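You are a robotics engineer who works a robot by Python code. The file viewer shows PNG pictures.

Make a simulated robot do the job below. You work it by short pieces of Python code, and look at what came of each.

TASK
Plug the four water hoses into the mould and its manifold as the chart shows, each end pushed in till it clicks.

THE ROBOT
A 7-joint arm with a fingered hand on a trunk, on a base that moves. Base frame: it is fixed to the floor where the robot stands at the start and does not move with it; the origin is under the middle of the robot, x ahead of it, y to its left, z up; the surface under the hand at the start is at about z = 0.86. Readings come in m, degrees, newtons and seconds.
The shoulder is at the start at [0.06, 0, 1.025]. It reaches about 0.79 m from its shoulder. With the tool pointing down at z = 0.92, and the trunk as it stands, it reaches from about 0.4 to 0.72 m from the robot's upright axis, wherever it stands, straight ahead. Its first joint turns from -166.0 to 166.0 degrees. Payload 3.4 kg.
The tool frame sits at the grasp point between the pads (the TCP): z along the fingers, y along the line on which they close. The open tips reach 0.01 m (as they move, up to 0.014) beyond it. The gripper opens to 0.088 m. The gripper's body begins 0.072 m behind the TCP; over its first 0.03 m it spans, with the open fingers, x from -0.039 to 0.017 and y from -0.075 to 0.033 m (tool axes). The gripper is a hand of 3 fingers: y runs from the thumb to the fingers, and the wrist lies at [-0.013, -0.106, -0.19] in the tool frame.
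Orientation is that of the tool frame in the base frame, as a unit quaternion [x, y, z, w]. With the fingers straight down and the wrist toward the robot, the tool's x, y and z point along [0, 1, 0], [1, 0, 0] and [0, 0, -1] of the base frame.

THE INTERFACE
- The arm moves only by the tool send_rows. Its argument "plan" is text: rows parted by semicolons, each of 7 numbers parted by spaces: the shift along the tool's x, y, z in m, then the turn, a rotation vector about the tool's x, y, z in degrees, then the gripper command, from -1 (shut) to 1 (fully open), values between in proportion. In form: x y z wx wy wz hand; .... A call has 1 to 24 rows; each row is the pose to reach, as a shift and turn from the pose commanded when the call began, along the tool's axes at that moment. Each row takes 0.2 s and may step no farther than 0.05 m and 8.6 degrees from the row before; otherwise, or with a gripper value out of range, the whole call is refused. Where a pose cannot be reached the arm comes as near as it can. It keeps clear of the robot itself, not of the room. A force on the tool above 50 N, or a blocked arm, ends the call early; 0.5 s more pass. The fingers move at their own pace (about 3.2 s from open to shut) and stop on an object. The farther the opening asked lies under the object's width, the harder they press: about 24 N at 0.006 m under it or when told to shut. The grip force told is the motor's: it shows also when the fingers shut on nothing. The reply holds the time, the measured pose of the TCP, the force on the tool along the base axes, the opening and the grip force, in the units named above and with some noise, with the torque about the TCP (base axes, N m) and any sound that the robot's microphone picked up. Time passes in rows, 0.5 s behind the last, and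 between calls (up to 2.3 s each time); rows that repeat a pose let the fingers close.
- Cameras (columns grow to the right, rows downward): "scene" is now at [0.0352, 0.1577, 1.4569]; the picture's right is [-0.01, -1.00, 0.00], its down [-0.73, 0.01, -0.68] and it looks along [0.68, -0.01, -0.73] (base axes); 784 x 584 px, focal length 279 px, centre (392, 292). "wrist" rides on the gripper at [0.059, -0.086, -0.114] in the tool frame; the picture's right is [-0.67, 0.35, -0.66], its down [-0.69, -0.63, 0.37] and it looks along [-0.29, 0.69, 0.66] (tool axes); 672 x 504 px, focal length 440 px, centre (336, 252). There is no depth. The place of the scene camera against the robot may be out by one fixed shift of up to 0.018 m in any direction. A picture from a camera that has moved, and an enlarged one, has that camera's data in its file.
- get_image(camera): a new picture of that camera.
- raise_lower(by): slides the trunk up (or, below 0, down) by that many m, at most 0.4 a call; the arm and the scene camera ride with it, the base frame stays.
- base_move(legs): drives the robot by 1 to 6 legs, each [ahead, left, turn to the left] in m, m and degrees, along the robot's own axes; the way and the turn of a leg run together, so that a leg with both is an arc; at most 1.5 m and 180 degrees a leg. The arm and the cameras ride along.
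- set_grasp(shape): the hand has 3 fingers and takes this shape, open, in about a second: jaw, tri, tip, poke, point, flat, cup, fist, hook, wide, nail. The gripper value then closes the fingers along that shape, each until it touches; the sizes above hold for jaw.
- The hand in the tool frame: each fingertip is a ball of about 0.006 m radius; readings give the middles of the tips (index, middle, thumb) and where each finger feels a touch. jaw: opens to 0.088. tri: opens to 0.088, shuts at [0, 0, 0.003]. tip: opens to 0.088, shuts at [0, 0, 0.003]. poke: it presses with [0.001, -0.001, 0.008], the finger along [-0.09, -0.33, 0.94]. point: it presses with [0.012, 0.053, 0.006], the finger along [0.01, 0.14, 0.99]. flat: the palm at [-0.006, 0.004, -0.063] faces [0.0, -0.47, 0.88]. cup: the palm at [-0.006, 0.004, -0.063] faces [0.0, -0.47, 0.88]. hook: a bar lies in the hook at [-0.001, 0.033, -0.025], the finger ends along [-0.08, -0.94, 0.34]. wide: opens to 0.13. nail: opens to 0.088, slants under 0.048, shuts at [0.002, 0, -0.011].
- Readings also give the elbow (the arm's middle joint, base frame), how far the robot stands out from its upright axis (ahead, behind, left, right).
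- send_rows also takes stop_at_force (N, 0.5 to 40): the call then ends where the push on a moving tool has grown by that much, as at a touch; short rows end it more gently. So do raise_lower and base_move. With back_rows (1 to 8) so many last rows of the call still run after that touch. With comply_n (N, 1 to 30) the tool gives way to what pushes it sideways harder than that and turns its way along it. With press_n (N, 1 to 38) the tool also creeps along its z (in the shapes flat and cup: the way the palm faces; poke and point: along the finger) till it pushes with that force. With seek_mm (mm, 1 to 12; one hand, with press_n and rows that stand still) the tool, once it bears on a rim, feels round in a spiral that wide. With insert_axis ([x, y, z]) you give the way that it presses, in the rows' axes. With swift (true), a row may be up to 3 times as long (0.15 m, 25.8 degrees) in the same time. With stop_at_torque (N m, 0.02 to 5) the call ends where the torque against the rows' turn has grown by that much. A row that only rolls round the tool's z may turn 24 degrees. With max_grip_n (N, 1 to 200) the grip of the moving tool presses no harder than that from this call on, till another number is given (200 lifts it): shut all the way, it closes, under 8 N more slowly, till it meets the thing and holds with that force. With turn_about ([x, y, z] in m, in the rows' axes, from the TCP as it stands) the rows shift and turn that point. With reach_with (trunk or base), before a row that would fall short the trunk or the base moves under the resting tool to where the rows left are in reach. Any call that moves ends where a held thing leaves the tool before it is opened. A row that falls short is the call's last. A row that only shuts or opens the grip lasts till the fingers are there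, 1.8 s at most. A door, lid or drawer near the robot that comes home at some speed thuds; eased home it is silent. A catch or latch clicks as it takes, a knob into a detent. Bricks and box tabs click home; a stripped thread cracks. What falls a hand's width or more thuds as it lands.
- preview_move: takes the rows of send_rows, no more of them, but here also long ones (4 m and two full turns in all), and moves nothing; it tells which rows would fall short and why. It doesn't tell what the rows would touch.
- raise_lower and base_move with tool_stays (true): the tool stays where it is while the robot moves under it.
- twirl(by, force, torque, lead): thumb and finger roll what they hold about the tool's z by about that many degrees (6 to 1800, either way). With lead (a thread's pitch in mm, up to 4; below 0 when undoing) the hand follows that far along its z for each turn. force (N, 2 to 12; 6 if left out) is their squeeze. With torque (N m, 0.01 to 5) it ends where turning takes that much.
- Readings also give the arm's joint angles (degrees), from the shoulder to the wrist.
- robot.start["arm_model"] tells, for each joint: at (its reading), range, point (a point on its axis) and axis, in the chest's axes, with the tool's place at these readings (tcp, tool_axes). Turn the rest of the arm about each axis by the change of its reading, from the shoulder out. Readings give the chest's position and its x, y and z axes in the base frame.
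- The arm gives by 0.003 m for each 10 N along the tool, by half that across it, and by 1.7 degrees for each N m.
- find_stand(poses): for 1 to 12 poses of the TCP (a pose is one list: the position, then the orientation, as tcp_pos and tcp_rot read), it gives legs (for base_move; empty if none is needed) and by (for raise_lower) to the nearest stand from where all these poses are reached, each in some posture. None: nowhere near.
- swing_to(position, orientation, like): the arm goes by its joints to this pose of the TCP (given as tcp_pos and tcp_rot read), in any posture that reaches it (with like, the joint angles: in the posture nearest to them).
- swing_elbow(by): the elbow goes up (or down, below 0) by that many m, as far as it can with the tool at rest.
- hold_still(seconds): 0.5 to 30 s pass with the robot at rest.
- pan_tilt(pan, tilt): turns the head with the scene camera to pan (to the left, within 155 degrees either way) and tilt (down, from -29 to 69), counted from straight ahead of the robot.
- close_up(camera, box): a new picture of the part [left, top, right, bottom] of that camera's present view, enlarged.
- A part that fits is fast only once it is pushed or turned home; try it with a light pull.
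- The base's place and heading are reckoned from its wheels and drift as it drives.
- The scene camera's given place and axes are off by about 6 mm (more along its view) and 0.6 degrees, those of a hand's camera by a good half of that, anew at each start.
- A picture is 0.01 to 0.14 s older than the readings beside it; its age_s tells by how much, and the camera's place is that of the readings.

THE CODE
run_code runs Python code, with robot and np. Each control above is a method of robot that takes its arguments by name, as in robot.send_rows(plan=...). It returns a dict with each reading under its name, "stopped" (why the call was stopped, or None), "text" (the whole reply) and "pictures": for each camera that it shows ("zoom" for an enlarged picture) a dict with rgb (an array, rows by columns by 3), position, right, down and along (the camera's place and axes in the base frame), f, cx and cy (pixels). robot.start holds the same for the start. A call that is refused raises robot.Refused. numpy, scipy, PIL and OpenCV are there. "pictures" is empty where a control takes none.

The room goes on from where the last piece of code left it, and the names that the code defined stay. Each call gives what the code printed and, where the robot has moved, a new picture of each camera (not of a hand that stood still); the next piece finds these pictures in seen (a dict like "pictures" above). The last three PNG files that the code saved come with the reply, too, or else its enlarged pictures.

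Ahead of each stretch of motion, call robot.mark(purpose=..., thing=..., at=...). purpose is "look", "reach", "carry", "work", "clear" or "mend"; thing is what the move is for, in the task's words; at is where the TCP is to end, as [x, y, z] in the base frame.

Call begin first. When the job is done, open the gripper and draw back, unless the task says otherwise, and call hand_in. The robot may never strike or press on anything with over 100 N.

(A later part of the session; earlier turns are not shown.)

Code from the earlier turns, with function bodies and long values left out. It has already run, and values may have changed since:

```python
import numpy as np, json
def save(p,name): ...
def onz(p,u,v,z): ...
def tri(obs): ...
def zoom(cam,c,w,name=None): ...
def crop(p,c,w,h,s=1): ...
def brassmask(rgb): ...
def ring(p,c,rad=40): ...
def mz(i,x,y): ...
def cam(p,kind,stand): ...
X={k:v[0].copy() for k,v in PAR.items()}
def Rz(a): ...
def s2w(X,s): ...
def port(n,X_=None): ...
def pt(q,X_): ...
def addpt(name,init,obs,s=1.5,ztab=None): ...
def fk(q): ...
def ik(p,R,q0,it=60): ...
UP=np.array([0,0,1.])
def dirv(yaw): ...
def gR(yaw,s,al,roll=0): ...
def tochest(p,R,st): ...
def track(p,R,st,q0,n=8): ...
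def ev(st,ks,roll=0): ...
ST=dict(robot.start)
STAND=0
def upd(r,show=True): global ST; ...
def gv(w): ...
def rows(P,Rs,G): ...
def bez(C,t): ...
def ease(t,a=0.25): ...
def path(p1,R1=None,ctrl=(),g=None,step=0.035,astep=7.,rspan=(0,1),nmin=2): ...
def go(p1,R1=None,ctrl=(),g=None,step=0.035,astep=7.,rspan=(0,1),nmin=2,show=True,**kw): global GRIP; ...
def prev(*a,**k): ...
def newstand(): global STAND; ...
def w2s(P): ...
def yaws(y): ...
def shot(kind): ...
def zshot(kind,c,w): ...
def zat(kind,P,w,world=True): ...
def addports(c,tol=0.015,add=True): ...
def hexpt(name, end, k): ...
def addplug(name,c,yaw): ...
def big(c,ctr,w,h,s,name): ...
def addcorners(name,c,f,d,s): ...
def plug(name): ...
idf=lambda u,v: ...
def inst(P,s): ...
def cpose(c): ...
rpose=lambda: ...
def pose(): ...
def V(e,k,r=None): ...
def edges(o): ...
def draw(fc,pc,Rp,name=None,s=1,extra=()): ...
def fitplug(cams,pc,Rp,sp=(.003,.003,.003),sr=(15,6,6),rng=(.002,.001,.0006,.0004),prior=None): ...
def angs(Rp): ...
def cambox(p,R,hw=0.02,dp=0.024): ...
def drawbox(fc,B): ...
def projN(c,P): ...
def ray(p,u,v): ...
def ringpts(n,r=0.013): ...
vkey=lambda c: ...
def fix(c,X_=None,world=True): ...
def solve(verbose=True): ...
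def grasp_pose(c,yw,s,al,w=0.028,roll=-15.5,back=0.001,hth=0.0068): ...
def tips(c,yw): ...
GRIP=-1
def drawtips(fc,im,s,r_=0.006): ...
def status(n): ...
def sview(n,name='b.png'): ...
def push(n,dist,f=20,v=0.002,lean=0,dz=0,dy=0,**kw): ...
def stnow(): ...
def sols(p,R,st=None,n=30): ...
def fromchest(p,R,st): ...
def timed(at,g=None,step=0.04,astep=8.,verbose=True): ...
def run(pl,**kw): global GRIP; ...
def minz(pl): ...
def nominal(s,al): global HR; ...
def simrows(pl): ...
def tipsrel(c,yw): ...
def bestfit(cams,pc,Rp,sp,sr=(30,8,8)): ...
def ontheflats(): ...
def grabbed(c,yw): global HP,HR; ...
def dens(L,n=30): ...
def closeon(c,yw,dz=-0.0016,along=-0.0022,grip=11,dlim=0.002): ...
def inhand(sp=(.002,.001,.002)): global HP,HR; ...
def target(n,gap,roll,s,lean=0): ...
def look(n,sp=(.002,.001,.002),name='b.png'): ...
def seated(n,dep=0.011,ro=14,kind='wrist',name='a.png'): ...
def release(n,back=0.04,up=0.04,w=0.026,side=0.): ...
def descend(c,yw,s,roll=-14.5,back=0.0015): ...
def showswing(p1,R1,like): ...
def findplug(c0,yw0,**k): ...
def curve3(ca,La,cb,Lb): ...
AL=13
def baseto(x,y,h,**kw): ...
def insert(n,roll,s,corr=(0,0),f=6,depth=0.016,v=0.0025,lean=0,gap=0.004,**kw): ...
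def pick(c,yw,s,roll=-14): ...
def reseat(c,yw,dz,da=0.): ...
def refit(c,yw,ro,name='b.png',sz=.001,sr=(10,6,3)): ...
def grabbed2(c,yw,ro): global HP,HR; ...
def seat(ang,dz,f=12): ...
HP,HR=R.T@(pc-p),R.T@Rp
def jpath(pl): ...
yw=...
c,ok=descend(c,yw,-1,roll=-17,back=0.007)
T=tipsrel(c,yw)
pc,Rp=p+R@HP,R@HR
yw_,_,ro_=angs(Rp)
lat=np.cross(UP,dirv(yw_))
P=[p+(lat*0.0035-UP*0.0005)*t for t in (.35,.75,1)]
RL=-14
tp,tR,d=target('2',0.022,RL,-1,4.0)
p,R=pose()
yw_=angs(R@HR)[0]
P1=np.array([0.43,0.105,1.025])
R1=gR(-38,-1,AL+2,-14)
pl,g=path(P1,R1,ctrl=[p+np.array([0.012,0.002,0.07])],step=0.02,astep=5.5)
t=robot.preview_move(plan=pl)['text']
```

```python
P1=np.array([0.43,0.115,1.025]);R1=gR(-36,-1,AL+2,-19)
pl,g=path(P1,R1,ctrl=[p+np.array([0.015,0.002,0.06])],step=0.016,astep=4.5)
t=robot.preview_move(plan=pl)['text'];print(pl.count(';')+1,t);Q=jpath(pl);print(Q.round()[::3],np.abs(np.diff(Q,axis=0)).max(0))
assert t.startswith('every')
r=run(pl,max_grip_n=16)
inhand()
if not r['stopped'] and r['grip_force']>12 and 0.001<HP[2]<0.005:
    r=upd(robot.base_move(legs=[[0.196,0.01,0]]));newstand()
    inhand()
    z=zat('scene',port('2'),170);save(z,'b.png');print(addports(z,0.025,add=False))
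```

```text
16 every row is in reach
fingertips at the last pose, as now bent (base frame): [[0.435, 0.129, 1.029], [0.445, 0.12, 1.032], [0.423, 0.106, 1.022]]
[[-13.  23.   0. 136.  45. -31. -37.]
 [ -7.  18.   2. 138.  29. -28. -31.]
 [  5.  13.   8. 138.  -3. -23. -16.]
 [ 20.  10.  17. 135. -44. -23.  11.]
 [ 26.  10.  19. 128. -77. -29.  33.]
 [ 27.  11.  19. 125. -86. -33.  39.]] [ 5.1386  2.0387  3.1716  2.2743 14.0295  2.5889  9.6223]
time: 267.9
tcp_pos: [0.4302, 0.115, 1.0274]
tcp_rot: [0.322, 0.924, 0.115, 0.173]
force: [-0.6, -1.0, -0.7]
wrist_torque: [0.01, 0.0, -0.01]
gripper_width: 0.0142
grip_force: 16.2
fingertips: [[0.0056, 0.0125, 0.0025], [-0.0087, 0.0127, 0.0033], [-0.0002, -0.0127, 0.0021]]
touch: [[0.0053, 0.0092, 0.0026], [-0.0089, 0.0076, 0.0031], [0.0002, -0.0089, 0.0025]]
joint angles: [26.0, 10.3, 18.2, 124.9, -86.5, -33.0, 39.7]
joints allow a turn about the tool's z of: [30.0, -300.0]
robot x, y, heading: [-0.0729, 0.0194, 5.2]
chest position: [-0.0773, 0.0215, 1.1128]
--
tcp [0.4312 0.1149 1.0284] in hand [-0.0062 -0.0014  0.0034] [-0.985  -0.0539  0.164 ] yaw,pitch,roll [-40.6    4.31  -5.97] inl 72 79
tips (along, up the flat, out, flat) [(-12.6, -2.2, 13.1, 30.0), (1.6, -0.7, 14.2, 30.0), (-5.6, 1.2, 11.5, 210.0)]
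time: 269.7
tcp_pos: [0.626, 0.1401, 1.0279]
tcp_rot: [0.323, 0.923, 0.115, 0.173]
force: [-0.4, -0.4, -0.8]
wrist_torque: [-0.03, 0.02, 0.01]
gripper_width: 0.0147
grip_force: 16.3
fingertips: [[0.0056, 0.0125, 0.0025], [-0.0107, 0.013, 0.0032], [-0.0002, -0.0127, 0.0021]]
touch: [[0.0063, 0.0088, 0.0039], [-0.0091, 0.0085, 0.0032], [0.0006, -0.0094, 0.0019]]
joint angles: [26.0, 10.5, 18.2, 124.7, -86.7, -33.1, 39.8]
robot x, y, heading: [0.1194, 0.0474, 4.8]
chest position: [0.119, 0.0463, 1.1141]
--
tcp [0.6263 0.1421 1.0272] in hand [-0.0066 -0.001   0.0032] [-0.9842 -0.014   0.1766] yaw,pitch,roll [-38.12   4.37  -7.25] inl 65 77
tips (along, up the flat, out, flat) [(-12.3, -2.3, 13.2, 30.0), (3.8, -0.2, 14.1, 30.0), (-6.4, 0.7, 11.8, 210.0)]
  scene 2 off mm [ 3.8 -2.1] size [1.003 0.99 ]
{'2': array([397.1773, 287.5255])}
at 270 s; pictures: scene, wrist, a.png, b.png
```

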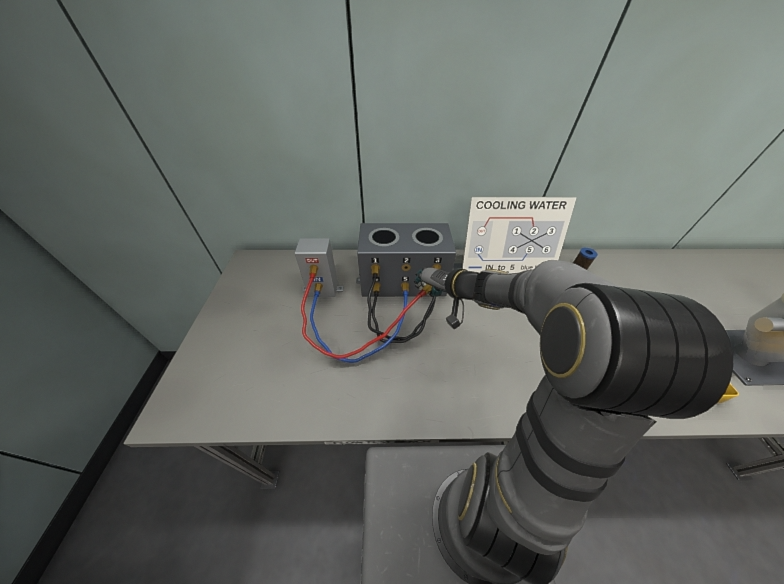

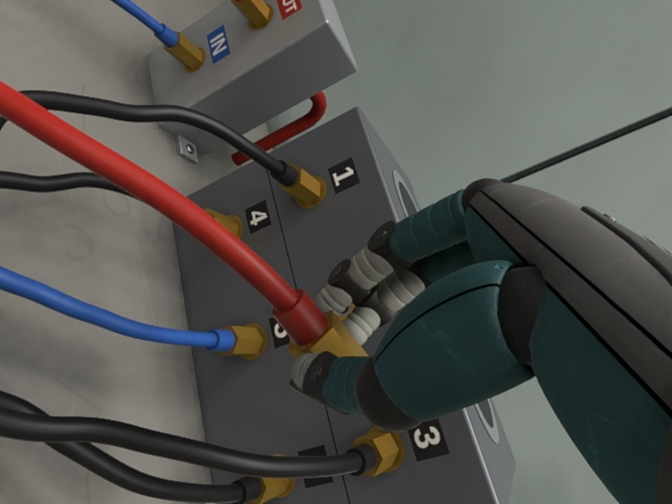

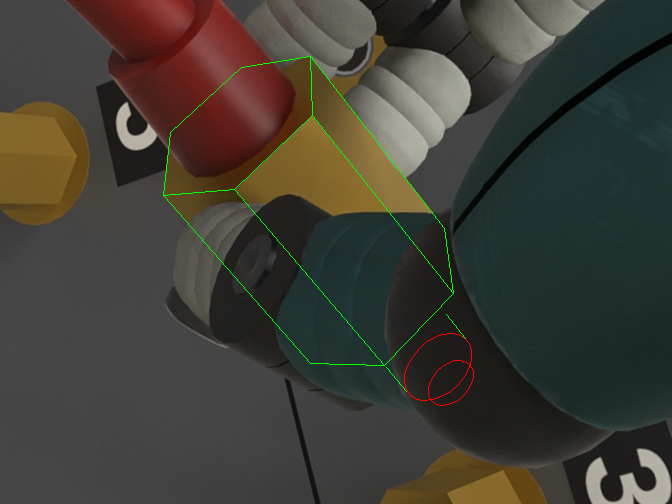

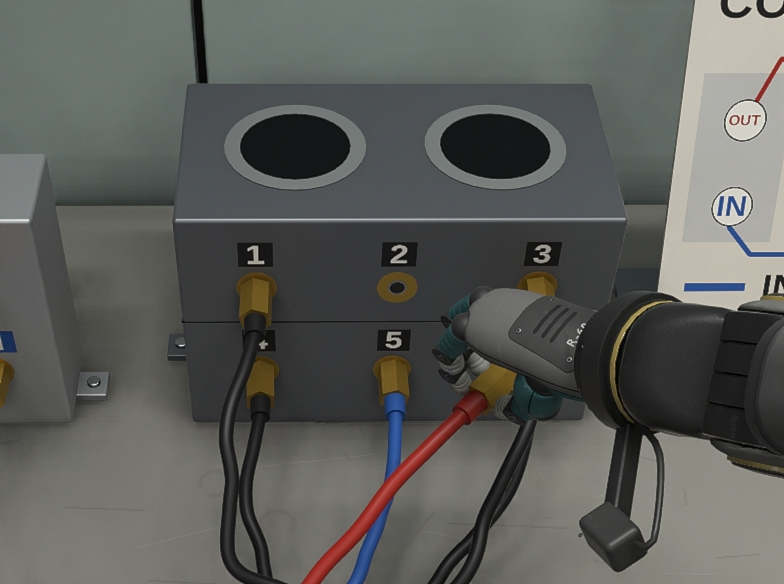

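```python
addports(z,0.025);solve(False);print(STAND,X['stand%d'%STAND],w2s(port('2')),yaws(np.degrees(X['mould'][2])))
for n_,ro_ in (('5',-20),('1',20),('3',-14),('IN',14)):
    print(n_,end=' ');seated(n_,0.015,ro_,name='c.png')
RL=-11
p,R=pose();tp,tR,d=target('2',0.024,RL,-1,3.5);tp=tp+UP*0.002
pl,g=path(tp,tR,ctrl=[tp-d*0.03+np.array([0,-0.008,0.015])],step=0.014,astep=5.,rspan=(0,0.97))
t=robot.preview_move(plan=pl)['text'];print(pl.count(';')+1,t);print(jpath(pl).round()[::3])
tf,tRf,d=target('2',-0.034,RL,-1,1.5)
print(robot.preview_move(plan=rows([tp,tf],[tR,tRf],[GRIP]*2))['text']);sols(tf,tRf,n=0)
```

```text
scene 2 off mm [ 3.8 -2.1] size [1.003 0.99 ]
rms 0.31 max 1.71 74 129
7 [-0.0024  0.0039  0.0103] [0.75   0.1919 0.9895] 5.141233856194663
5 depth,left,up mm [13.6  1.6  1.3] [  5.57   1.26 -20.19] 163 176
1 depth,left,up mm [13.1  1.7  0.9] [ 4.99  1.72 21.2 ] 130 173
3 depth,left,up mm [16.7 -1.  -1.4] [ 3.17 -1.91 26.3 ] 59 84
IN depth,left,up mm [14.5  0.9  0.9] [ 5.07  1.02 16.27] 155 164
12 every row is in reach
fingertips at the last pose, as now bent (base frame): [[0.682, 0.198, 0.99], [0.697, 0.199, 0.994], [0.69, 0.173, 0.988]]
[[  26.   11.   18.  124.  -87.  -33.   40.]
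 [  24.   20.   18.  114. -103.  -38.   46.]
 [  19.   31.   15.   98. -120.  -48.   52.]
 [  15.   42.   13.   79. -132.  -60.   56.]]
every row is in reach
fingertips at the last pose, as now bent (base frame): [[0.739, 0.203, 0.99], [0.755, 0.204, 0.993], [0.748, 0.178, 0.987]]
wrist [ 0.6149 -0.0502  0.0416] d 0.559
at 270 s; pictures: scene, wrist, c.png
```

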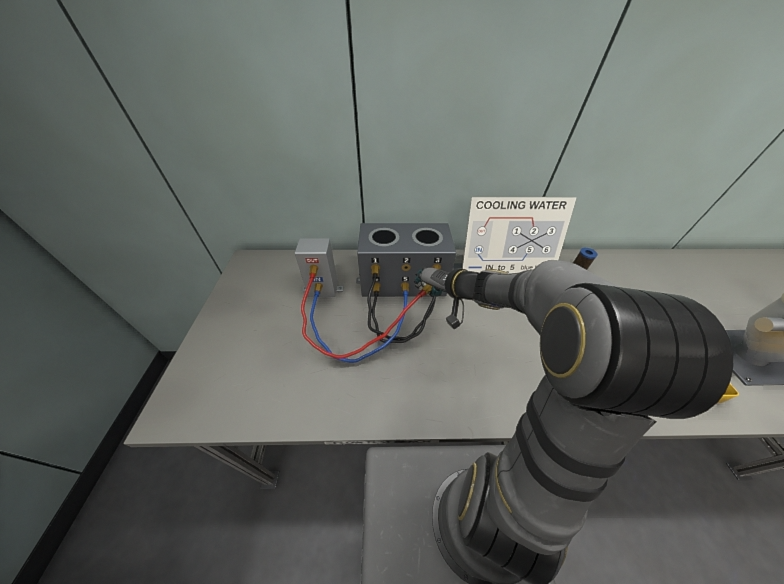

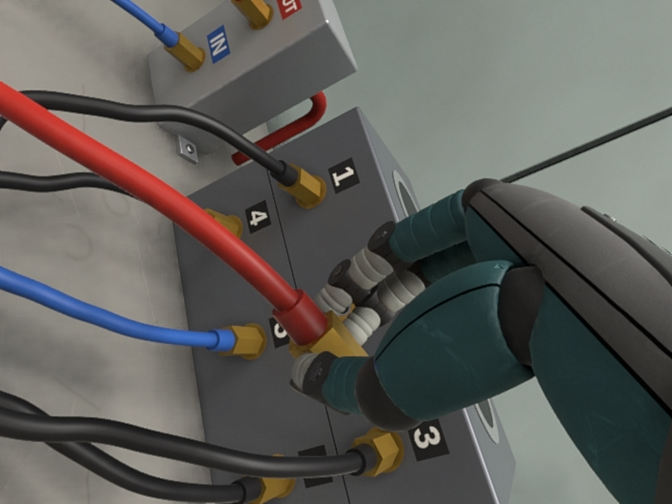

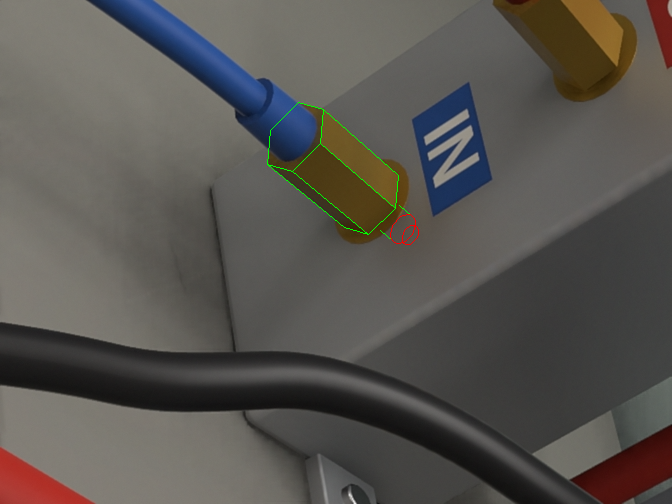

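```python
robot.mark(purpose='carry',thing='red hose end to port 2',at=list(map(float,tp)))
r=run(pl)
if not r['stopped']:
    print('3',end=' ');seated('1',0.015,20,name='c.png')
    e=look('2')
```

```text
time: 272.6
tcp_pos: [0.6888, 0.1841, 0.9909]
tcp_rot: [-0.044, 0.987, 0.101, 0.116]
force: [0.0, 0.4, -0.4]
wrist_torque: [-0.05, -0.05, 0.01]
gripper_width: 0.0147
grip_force: 16.3
fingertips: [[0.0056, 0.0125, 0.0025], [-0.0107, 0.013, 0.0032], [-0.0002, -0.0127, 0.0021]]
touch: [[0.0057, 0.0091, 0.0031], [-0.0084, 0.0087, 0.0028], [-0.0005, -0.0093, 0.0024]]
joint angles: [13.9, 44.3, 11.6, 75.8, -132.3, -62.9, 55.4]
joints allow a turn about the tool's z of: [70.0, -60.0]
robot x, y, heading: [0.1193, 0.0474, 4.8]
chest position: [0.1191, 0.0463, 1.1141]
--
3 depth,left,up mm [15.5  0.8  1.8] [ 6.05  1.87 11.04] 4 5
tcp [0.6874 0.185  0.9905] in hand [-0.0067 -0.0009  0.0034] [-0.9842 -0.0173  0.1763] yaw,pitch,roll [  4.83   3.63 -15.44] inl 73 82
tips (along, up the flat, out, flat) [(-12.5, -2.1, 13.1, 30.0), (3.7, 0.0, 14.0, 30.0), (-6.4, 0.9, 11.9, 210.0)]
port yaw 5.14
tcp [0.6874 0.185  0.9905] tip - port (ahead,left,up) mm [-25.7  -1.8   1. ]
at 273 s; pictures: scene, wrist, c.png, a.png, b.png
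```

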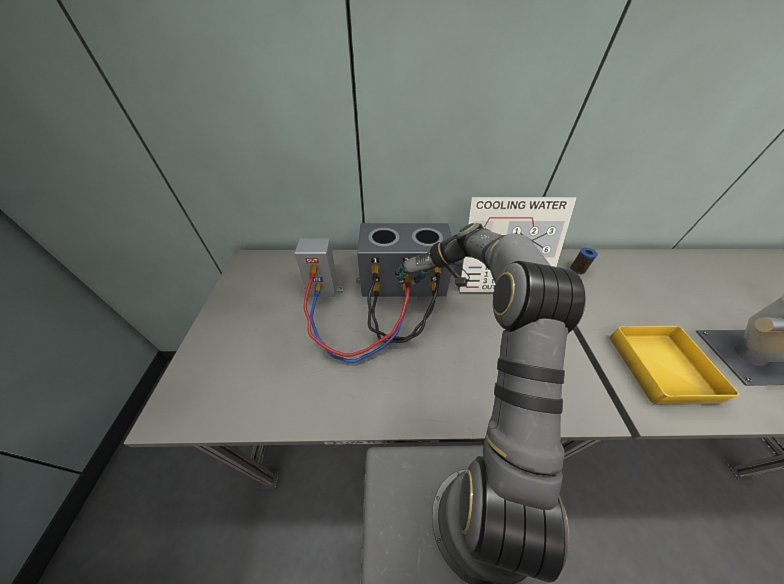

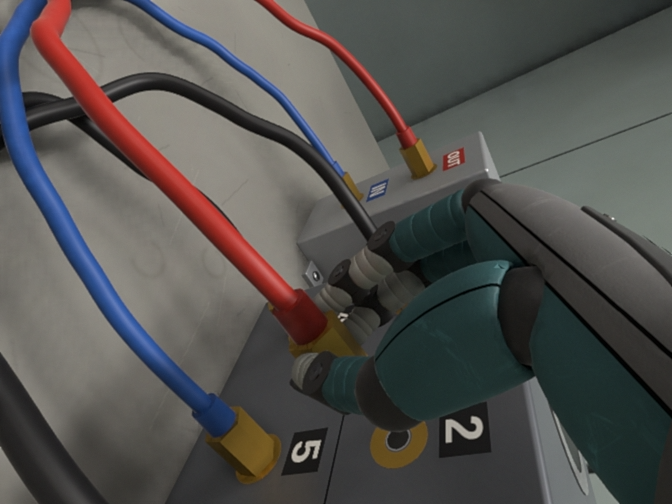

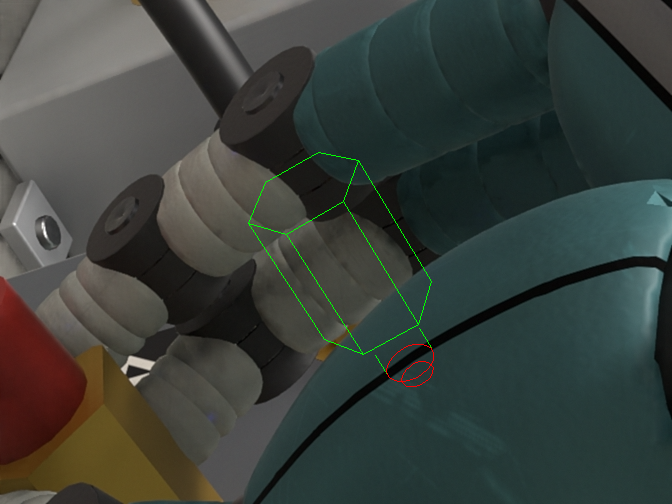

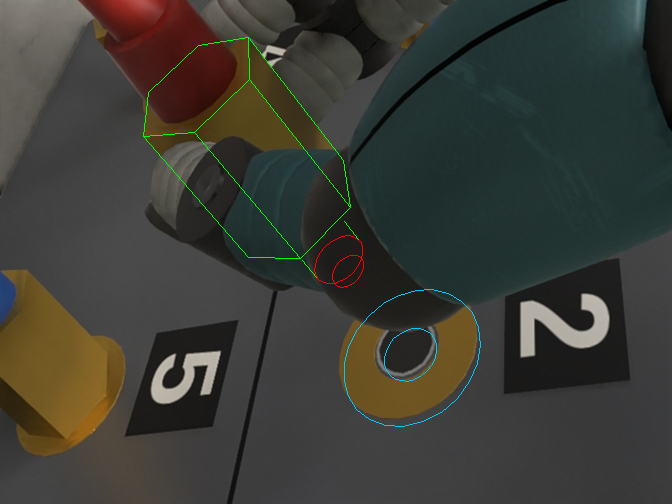

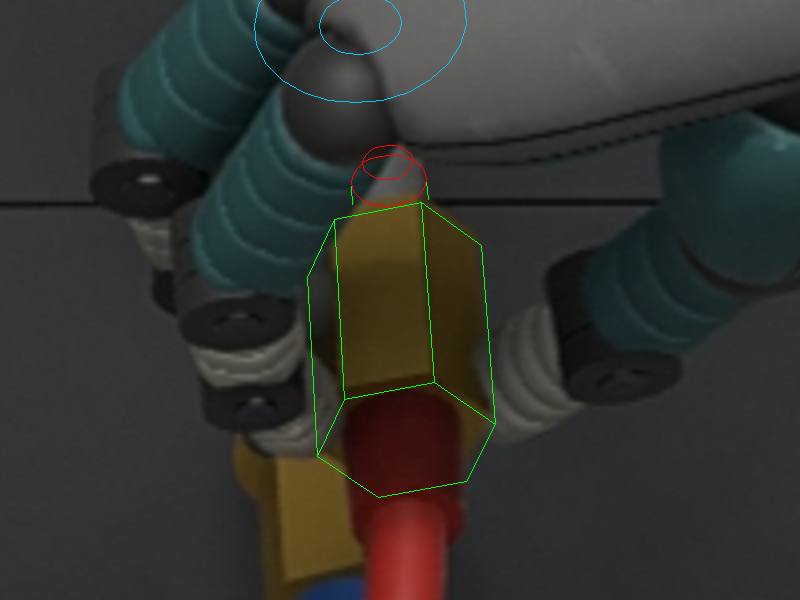

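```python
seated('5',0.015,-20,name='c.png');seated('OUT',0.015,14,name='a.png')
for n_,ro_ in (('1',20),('OUT',14),('IN',16),('3',-14)):
    print(n_,end=' ');seated(n_,0.015,ro_,kind='scene',name='b.png')
p,R=pose();mid=(p+R@HP+w2s(port('2')))/2;fB=fix(zat('wrist',mid,280,False),world=False);P0=w2s(port('2'));u0=projN(fB,P0)
print(u0,[ (projN(fB,P0+v*0.001)-u0).round(2) for v in (d,np.cross(UP,d),UP)])
```

```text
depth,left,up mm [13.2 -0.3  0.9] [  5.62   1.15 -19.99] 127 133
depth,left,up mm [13.4 -0.5  0.2] [ 5.68  1.45 25.91] 174 181
1 depth,left,up mm [13.7 -0.1  1.1] [ 4.69  1.66 19.78] 144 156
OUT depth,left,up mm [14.3 -0.3  0.9] [  6.29   1.39 -34.27] 152 166
IN depth,left,up mm [15.5 -0.4  0.9] [ 4.96  0.73 16.23] 133 155
3 depth,left,up mm [13.1 -0.1  0.4] [  3.62   0.07 -14.84] 121 132
[410.3975 354.4461] [array([2.43, 3.36]), array([ 0.47, -5.18]), array([ 5.25, -0.7 ])]
at 273 s; pictures: c.png, a.png, b.png
```

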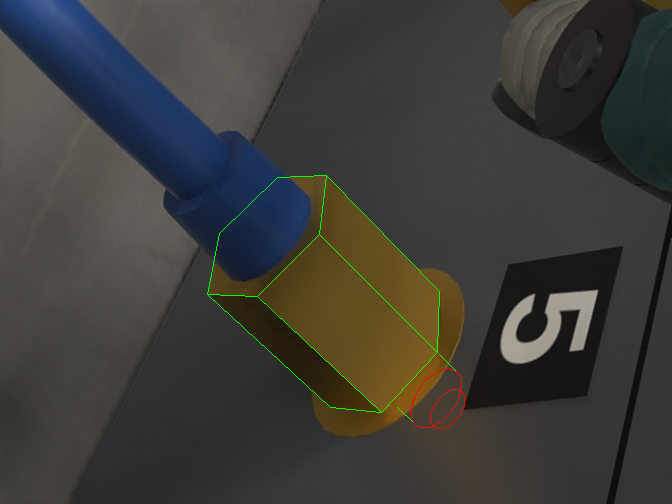

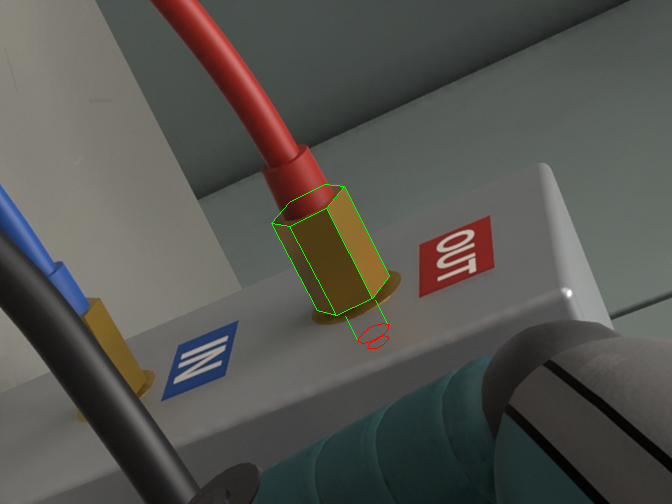

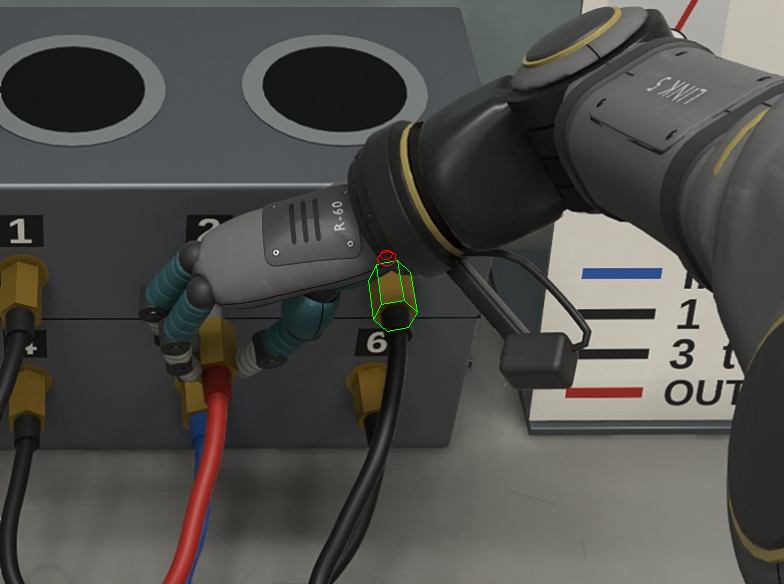

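```python
X['stand%d'%STAND][:2]+=d[:2]*0.0017;print(w2s(port('2')))
r,e=insert('2',RL,-1,corr=(0,0.0005),lean=1.5)
e=look('2')
```

```text
[0.7483 0.1918 0.9895]
time: 275.5
tcp_pos: [0.7203, 0.1889, 0.9918]
tcp_rot: [-0.044, 0.989, 0.1, 0.095]
force: [1.7, 0.1, 0.5]
wrist_torque: [-0.02, -0.04, 0.01]
gripper_width: 0.0146
grip_force: 16.0
fingertips: [[0.0029, 0.0134, 0.0024], [-0.009, 0.0126, 0.0034], [-0.0002, -0.0127, 0.0021]]
touch: [[0.0038, 0.0109, 0.0027], [-0.0092, 0.0092, 0.0031], [0.0005, -0.0096, 0.0021]]
joint angles: [10.3, 53.8, 9.1, 58.4, -134.9, -69.4, 63.4]
joints allow a turn about the tool's z of: [200.0, -20.0]
robot x, y, heading: [0.1193, 0.0474, 4.8]
chest position: [0.1194, 0.0463, 1.1141]
stopped in row 12: the force on the tool changed by as much as was asked; the commanded pose now lies on the row's line, as far along as the tool got
--
tcp [0.7217 0.1909 0.9906] tip - port (ahead,left,up) mm [10.6  1.2 -0.2]
tcp [0.7217 0.1909 0.9906] in hand [-0.0064 -0.0009  0.0034] [-0.9871 -0.0522  0.1515] yaw,pitch,roll [  2.91   2.52 -15.64] inl 68 73
tips (along, up the flat, out, flat) [(-10.1, -1.2, 13.8, 30.0), (1.8, -0.4, 13.6, 30.0), (-5.7, 1.0, 12.1, 210.0)]
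port yaw 5.14
tcp [0.7217 0.1909 0.9906] tip - port (ahead,left,up) mm [10.3 -0.   0.3]
at 276 s; pictures: scene, wrist, a.png, b.png
```

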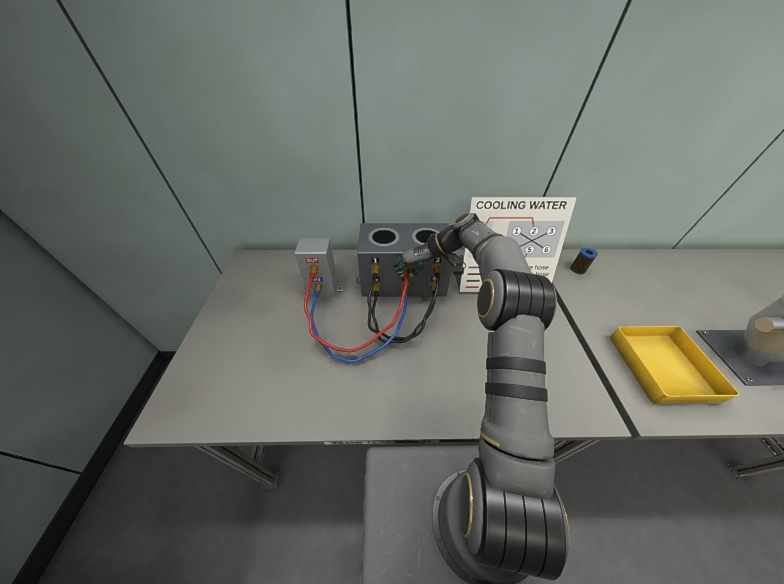

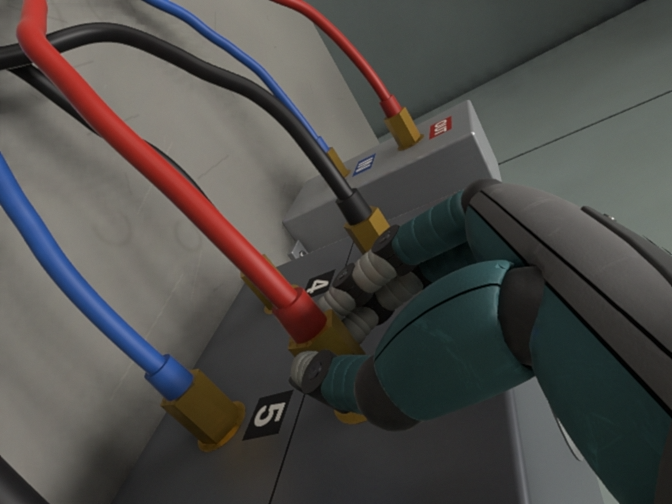

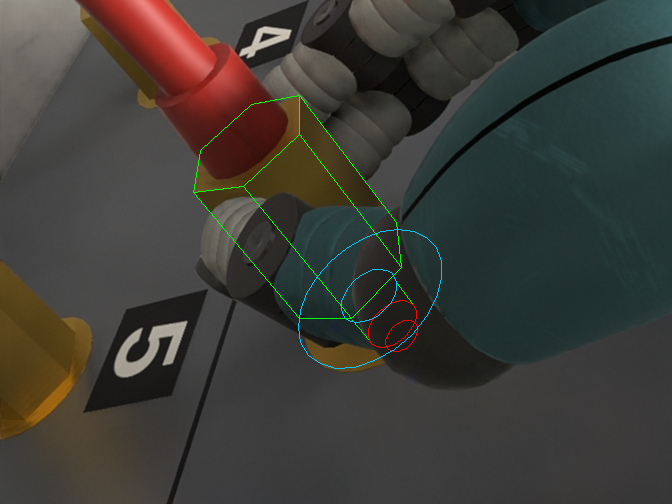

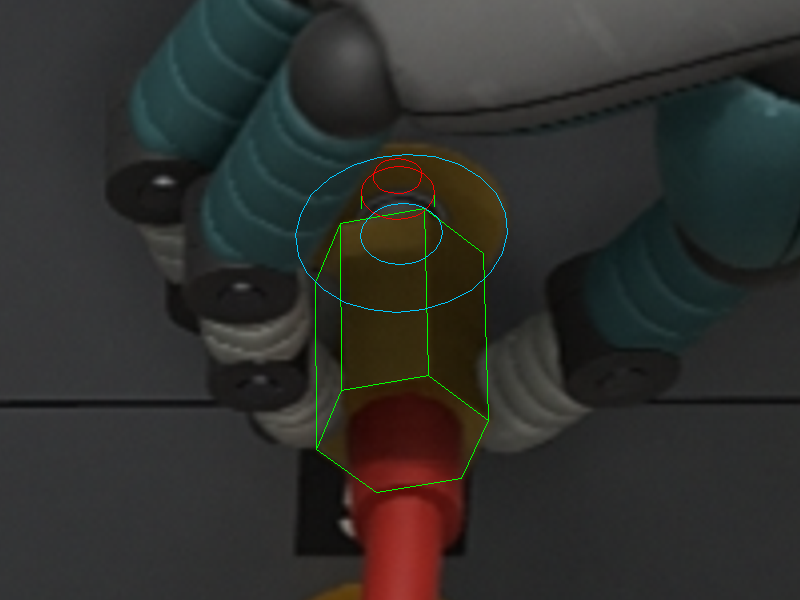

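```python
p,R=pose();t=robot.preview_move(plan=rows([p+d*0.022],[R],[GRIP]))['text'];print(t);assert t.startswith('every')
r=push('2',0.021,26,v=0.003,lean=2.0,dz=-0.002,dy=-0.001,max_grip_n=200)
pc,Rp=seated('2',0.0135,-15)
p,R=pose();HP,HR=R.T@(pc-p),R.T@Rp;ontheflats();seated('5',0.015,-20,name='b.png');sview('2','c.png')
```

```text
every row is in reach
fingertips at the last pose, as now bent (base frame): [[0.737, 0.204, 0.991], [0.748, 0.204, 0.994], [0.742, 0.179, 0.988]]
time: 277.4
tcp_pos: [0.7349, 0.1903, 0.9918]
tcp_rot: [-0.05, 0.987, 0.102, 0.111]
force: [-13.3, -0.9, 2.3]
wrist_torque: [0.01, 0.01, 0.07]
gripper_width: 0.0133
grip_force: 23.9
fingertips: [[0.0048, 0.0124, 0.0034], [-0.009, 0.0126, 0.0034], [0.0027, -0.0119, 0.0022]]
touch: [[0.0049, 0.0109, 0.0031], [-0.0087, 0.0093, 0.0032], [0.0021, -0.0089, 0.0011]]
joint angles: [9.5, 58.1, 8.6, 51.1, -135.0, -70.9, 63.9]
joints allow a turn about the tool's z of: [190.0, -10.0]
robot x, y, heading: [0.1193, 0.0474, 4.8]
chest position: [0.1178, 0.0478, 1.113]
--
tcp [0.7352 0.1903 0.9901] tip - port (ahead,left,up) mm [23.7 -1.6  0.8]
depth,left,up mm [15.2 -1.  -0.5] [  4.23   1.77 -18.  ] 102 109
tips (along, up the flat, out, flat) [(-3.0, -2.6, 12.7, 30.0), (10.5, 0.0, 13.6, 30.0), (-0.1, -0.7, 11.4, 210.0)]
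depth,left,up mm [16.7 -0.8 -0.2] [  5.51   1.21 -20.15] 163 167
at 277 s; pictures: scene, wrist, a.png, b.png, c.png
```

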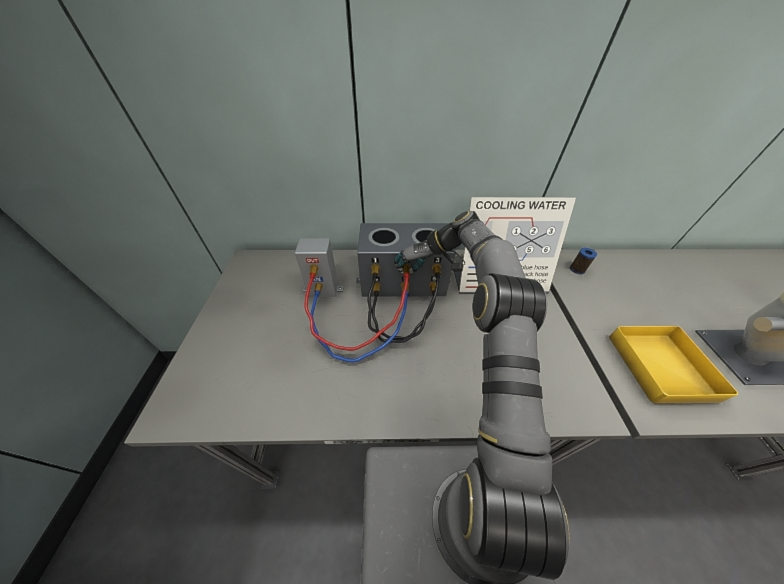

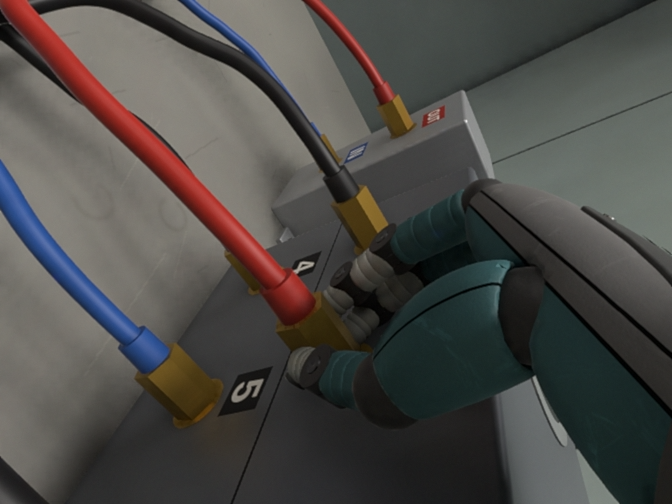

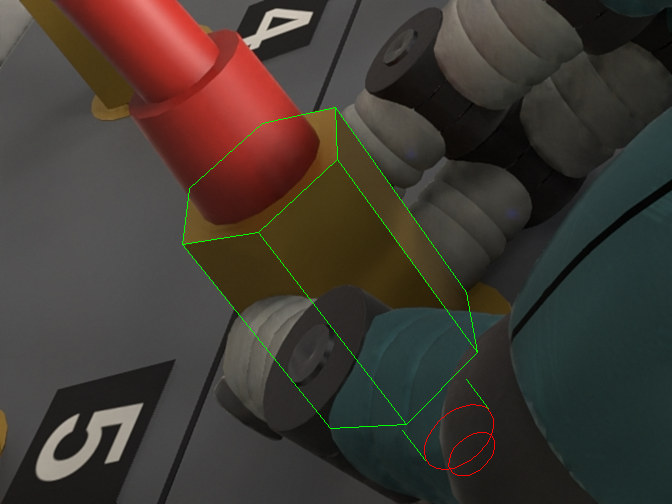

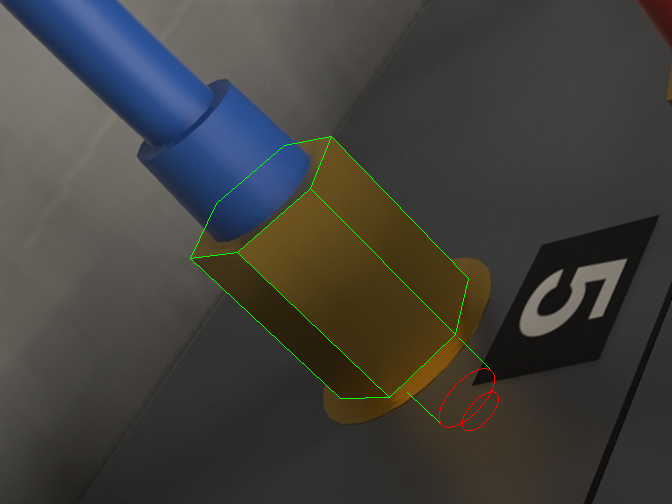

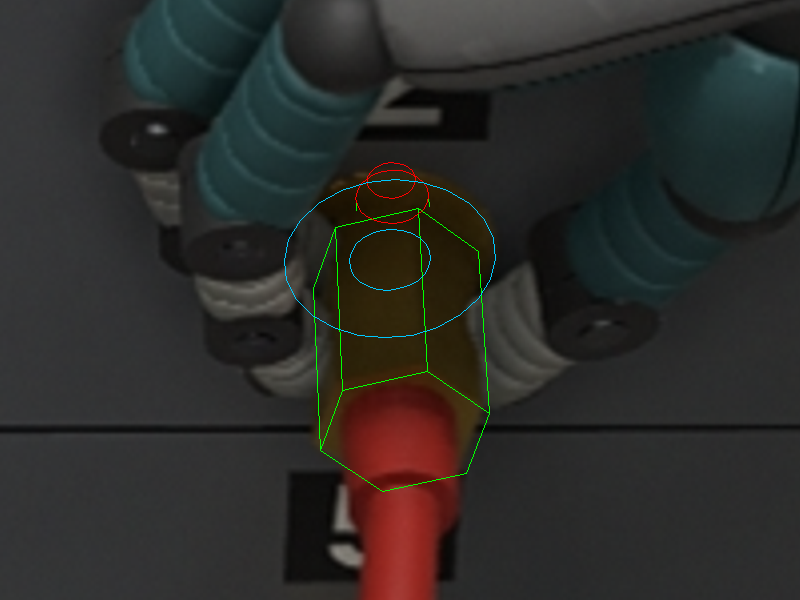

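```python
r=push('2',0.004,12,v=0.002)
pc,Rp=seated('2',0.015,-18)
p,R=pose();HP,HR=R.T@(pc-p),R.T@Rp;ontheflats();seated('5',0.016,-20,name='b.png');seated('1',0.016,20,name='c.png');
```

```text
time: 278.4
tcp_pos: [0.7359, 0.1898, 0.993]
tcp_rot: [-0.053, 0.987, 0.103, 0.107]
force: [-23.5, -2.3, 2.1]
wrist_torque: [-0.02, 0.02, 0.26]
gripper_width: 0.0134
grip_force: 23.9
fingertips: [[0.0048, 0.0124, 0.0034], [-0.009, 0.0126, 0.0034], [0.0033, -0.012, 0.0017]]
touch: [[0.0048, 0.0094, 0.0029], [-0.0106, 0.0101, 0.0063], [0.002, -0.0088, 0.0025]]
joint angles: [9.2, 59.8, 8.3, 48.2, -135.3, -72.2, 64.9]
joints allow a turn about the tool's z of: [190.0, -10.0]
robot x, y, heading: [0.1191, 0.0474, 4.8]
chest position: [0.1148, 0.0463, 1.1138]
heard: snap
--
tcp [0.7363 0.1903 0.9919] tip - port (ahead,left,up) mm [16.3 -0.9  1.2]
depth,left,up mm [16.2 -0.9  1.3] [  4.45   2.03 -17.81] 105 112
tips (along, up the flat, out, flat) [(-2.9, -2.4, 12.7, 30.0), (10.7, 0.1, 13.6, 30.0), (-0.6, -0.1, 11.5, 210.0)]
depth,left,up mm [16.4 -0.7  1.4] [  5.51   1.29 -20.03] 165 167
depth,left,up mm [15.4 -1.4  1.3] [ 4.45  1.56 20.24] 144 146
at 278 s; pictures: scene, wrist, a.png, b.png, c.png
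```

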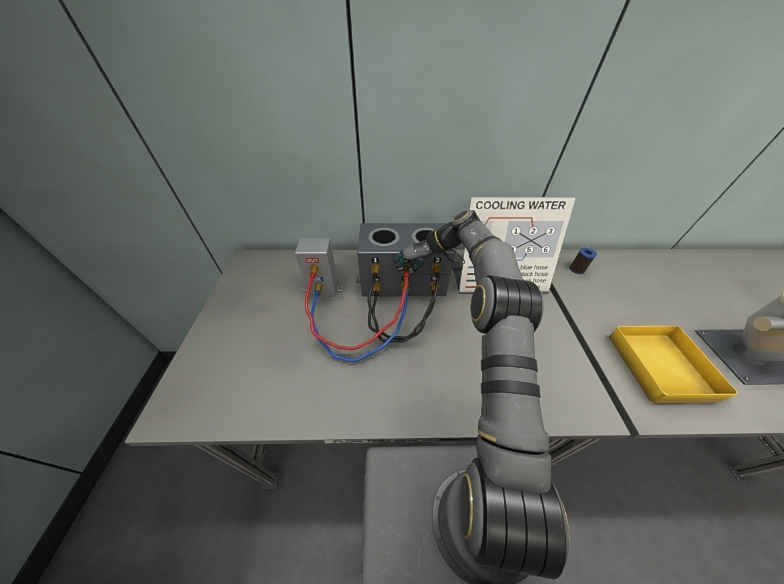

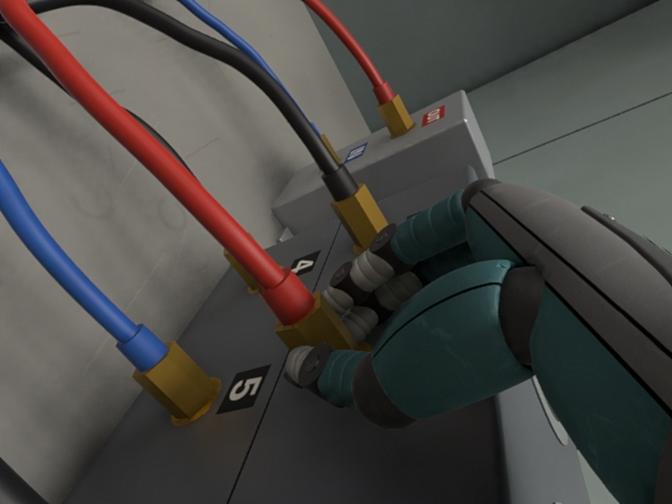

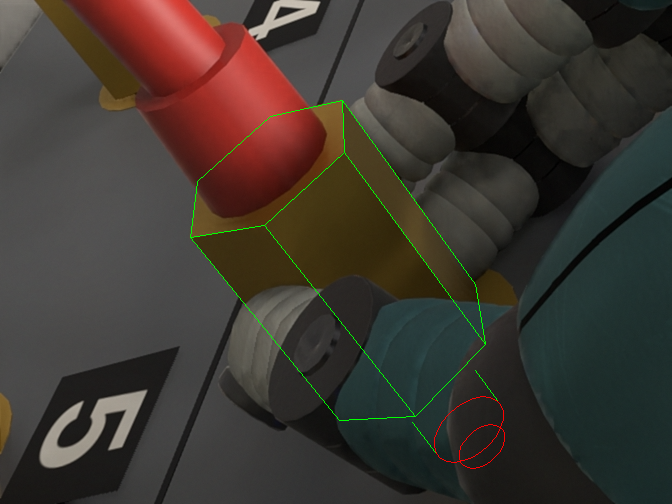

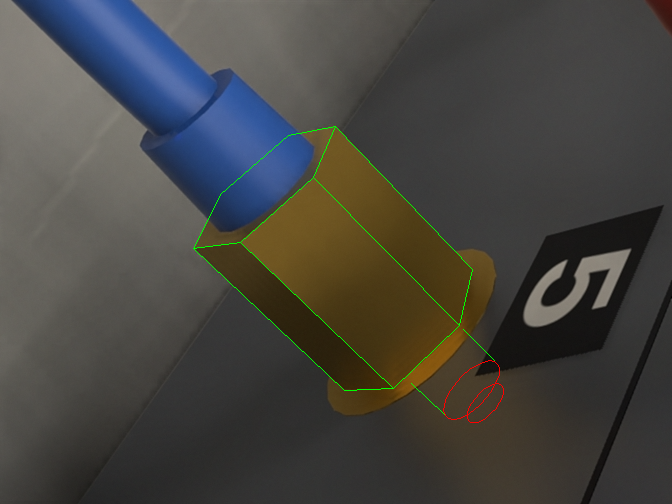

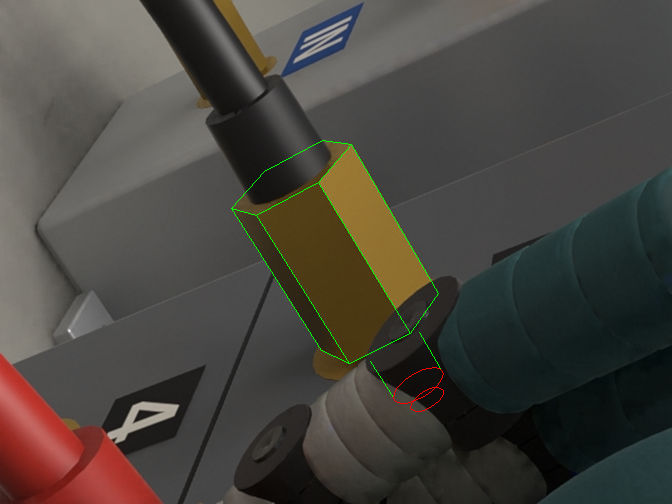

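```python
r=push('2',-0.016,32,v=0.004,dz=0.001)
pc,Rp=seated('2',0.015,-18);seated('5',0.016,-20,name='b.png');seated('1',0.016,20,name='b.png');
```

```text
time: 279.9
tcp_pos: [0.7309, 0.1888, 0.9926]
tcp_rot: [-0.046, 0.987, 0.101, 0.116]
force: [9.8, 1.4, 1.8]
wrist_torque: [0.02, -0.04, 0.01]
gripper_width: 0.0127
grip_force: 24.0
fingertips: [[0.004, 0.0122, 0.0024], [-0.0101, 0.0126, 0.0027], [0.0002, -0.0116, 0.002]]
touch: [[0.0043, 0.01, 0.0028], [-0.0094, 0.0091, 0.0026], [-0.0014, -0.0087, 0.0018]]
joint angles: [10.0, 55.0, 8.6, 56.3, -133.9, -68.7, 61.9]
joints allow a turn about the tool's z of: [200.0, -20.0]
robot x, y, heading: [0.1195, 0.0474, 4.8]
chest position: [0.1207, 0.0478, 1.114]
--
tcp [0.7326 0.1897 0.9905] tip - port (ahead,left,up) mm [12.5 -1.6  0.2]
depth,left,up mm [16.3 -0.5  0.1] [  5.24   1.95 -18.43] 93 104
depth,left,up mm [16.5 -0.6  0.4] [  5.55   1.29 -20.14] 151 153
depth,left,up mm [15.5 -1.3  0.2] [ 4.45  1.62 20.19] 141 145
at 280 s; pictures: scene, wrist, a.png, b.png
```

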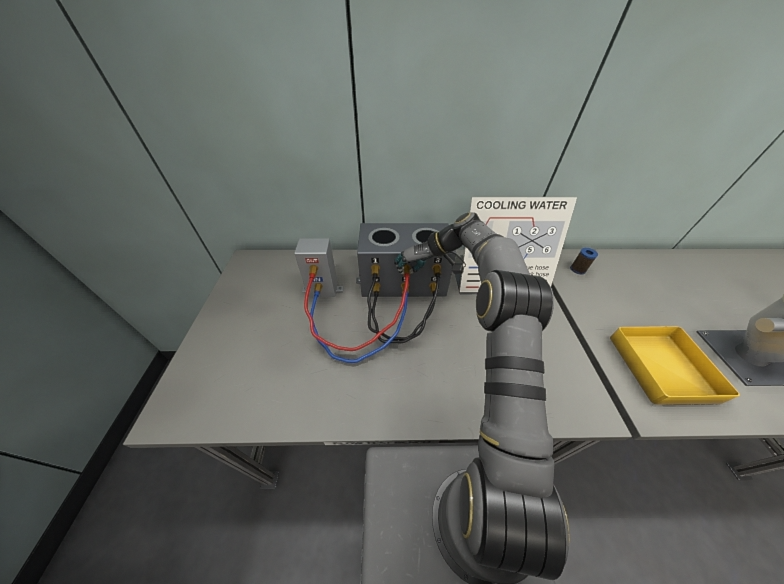

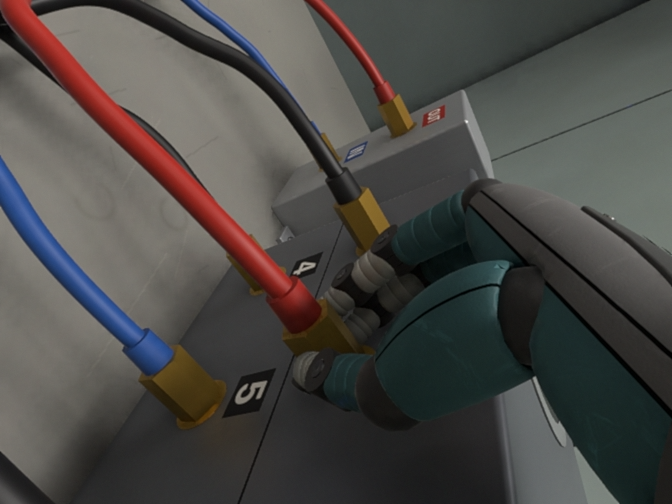

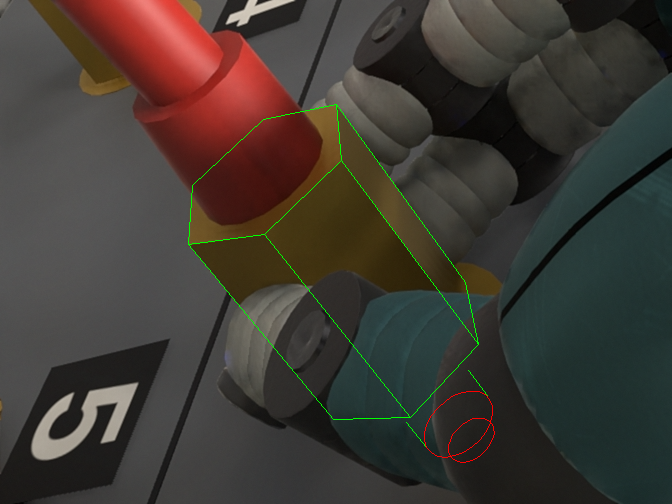

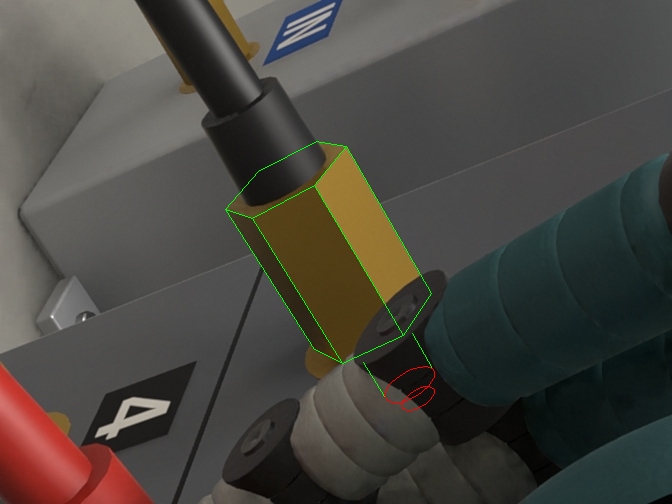

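```python
p,R=pose();u=-R[:,2]-d*(-R[:,2]@d);u/=np.linalg.norm(u)
e=np.array([0.61,0.02,1.09]);N=11
T=[ease((i+1)/N) for i in range(N)]
P=[p]*3+[bez([p,p-d*0.012+u*0.07,p+np.array([-0.05,-0.05,0.095]),e],t) for t in T]
G=[gv(0.026) if q[2]-p[2]<0.045 else 1.0 for q in P]+[1.0]*2;P+=[e]*2
pl=rows(P,[R]*len(P),G);t=robot.preview_move(plan=pl)['text'];print(t,np.linalg.norm(np.diff(P,axis=0),axis=1).max());print(jpath(pl).round()[::3]);print((np.array(P)-p).round(3)[:9])
assert t.startswith('every')
robot.mark(purpose='clear',thing='red hose end in port 2',at=list(map(float,e)))
r=run(pl)
for n_,ro_ in (('1',20),('2',-18),('3',-14),('4',31),('5',-20),('6',42),('OUT',26),('IN',16)):
    for k in ('scene','wrist'):
        print(n_,k,end=' ')
        try: seated(n_,0.0155,ro_,kind=k,name='c.png')
        except Exception as ex: print('not in view',type(ex).__name__)
save(robot.close_up(camera='scene',box=[275,215,485,372])['pictures']['zoom'],'a.png')
save(robot.close_up(camera='scene',box=[450,190,590,295])['pictures']['zoom'],'b.png')
save(robot.close_up(camera='scene',box=[340,255,470,352])['pictures']['zoom'],'c.png')
```

```text
every row is in reach
fingertips at the last pose, as now bent (base frame): [[0.601, 0.032, 1.09], [0.614, 0.033, 1.094], [0.607, 0.008, 1.087]] 0.037971454941663235
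[[  10.   55.    9.   56. -134.  -69.   62.]
 [  10.   55.    9.   57. -134.  -69.   62.]
 [  13.   46.    8.   62. -134.  -73.   63.]
 [  20.   34.    8.   75. -133.  -78.   57.]
 [  30.   26.    4.   84. -134.  -86.   48.]
 [  31.   26.    4.   85. -134.  -87.   47.]]
[[ 0.     0.     0.   ]
 [ 0.     0.     0.   ]
 [ 0.     0.     0.   ]
 [-0.001 -0.001  0.004]
 [-0.004 -0.004  0.017]
 [-0.01  -0.012  0.036]
 [-0.019 -0.022  0.053]
 [-0.031 -0.037  0.068]
 [-0.046 -0.055  0.079]]
time: 284.9
tcp_pos: [0.6089, 0.0188, 1.0916]
tcp_rot: [-0.045, 0.987, 0.102, 0.112]
force: [-0.3, 0.7, 0.4]
mean force: [-0.23, -0.11, -0.22]
wrist_torque: [0.0, -0.01, 0.01]
gripper_width: 0.0829
grip_force: 0.1
fingertips: [[0.0046, 0.0484, 0.0027], [-0.0098, 0.0502, 0.0035], [-0.0006, -0.0507, 0.0015]]
joint angles: [28.9, 26.1, 1.1, 84.5, -133.1, -87.6, 47.2]
joints allow a turn about the tool's z of: [100.0, -230.0]
robot x, y, heading: [0.1193, 0.0474, 4.8]
chest position: [0.1198, 0.0472, 1.1139]
--
1 scene depth,left,up mm [14.9 -0.2  1.5] [ 4.61  1.56 20.06] 140 152
1 wrist depth,left,up mm [15.9 -0.6  1. ] [ 4.5   1.83 20.2 ] 95 115
2 scene depth,left,up mm [15.4 -0.1  1.7] [  4.83   1.92 -18.62] 151 167
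2 wrist depth,left,up mm [16.6 -0.2  1.2] [  5.08   2.09 -18.08] 174 180
3 scene depth,left,up mm [15.1  0.2  1.5] [  4.07   1.56 -14.77] 146 160
3 wrist depth,left,up mm [15.5  0.2  0.2] [  5.33   0.18 -14.  ] 1 1
4 scene depth,left,up mm [15.9 -0.4  1.3] [ 5.76  1.32 30.99] 142 151
4 wrist depth,left,up mm [16.6 -2.2  1.3] [ 2.9   3.34 22.18] 80 114
5 scene depth,left,up mm [16.8 -0.   0.3] [  5.58   0.59 -20.57] 83 104
5 wrist depth,left,up mm [16.9 -0.3  1.4] [  5.63   1.38 -19.99] 130 138
6 scene depth,left,up mm [16.6 -0.1  0.7] [ 4.78  1.76 42.33] 93 116
6 wrist depth,left,up mm [16.4 -0.1  1.7] [ 4.99  1.72 42.37] 114 120
OUT scene depth,left,up mm [15.8 -0.5  1.1] [ 6.11  1.39 25.55] 155 170
OUT wrist depth,left,up mm [16.9 -0.6  0.4] [ 4.78  1.67 25.99] 144 166
IN scene depth,left,up mm [17.5 -0.4  0.7] [ 4.95  0.79 16.19] 135 154
IN wrist depth,left,up mm [19.9 -5.6  3. ] [-4.95  5.97 16.64] 133 161
at 285 s; pictures: scene, wrist, a.png, b.png, c.png
```

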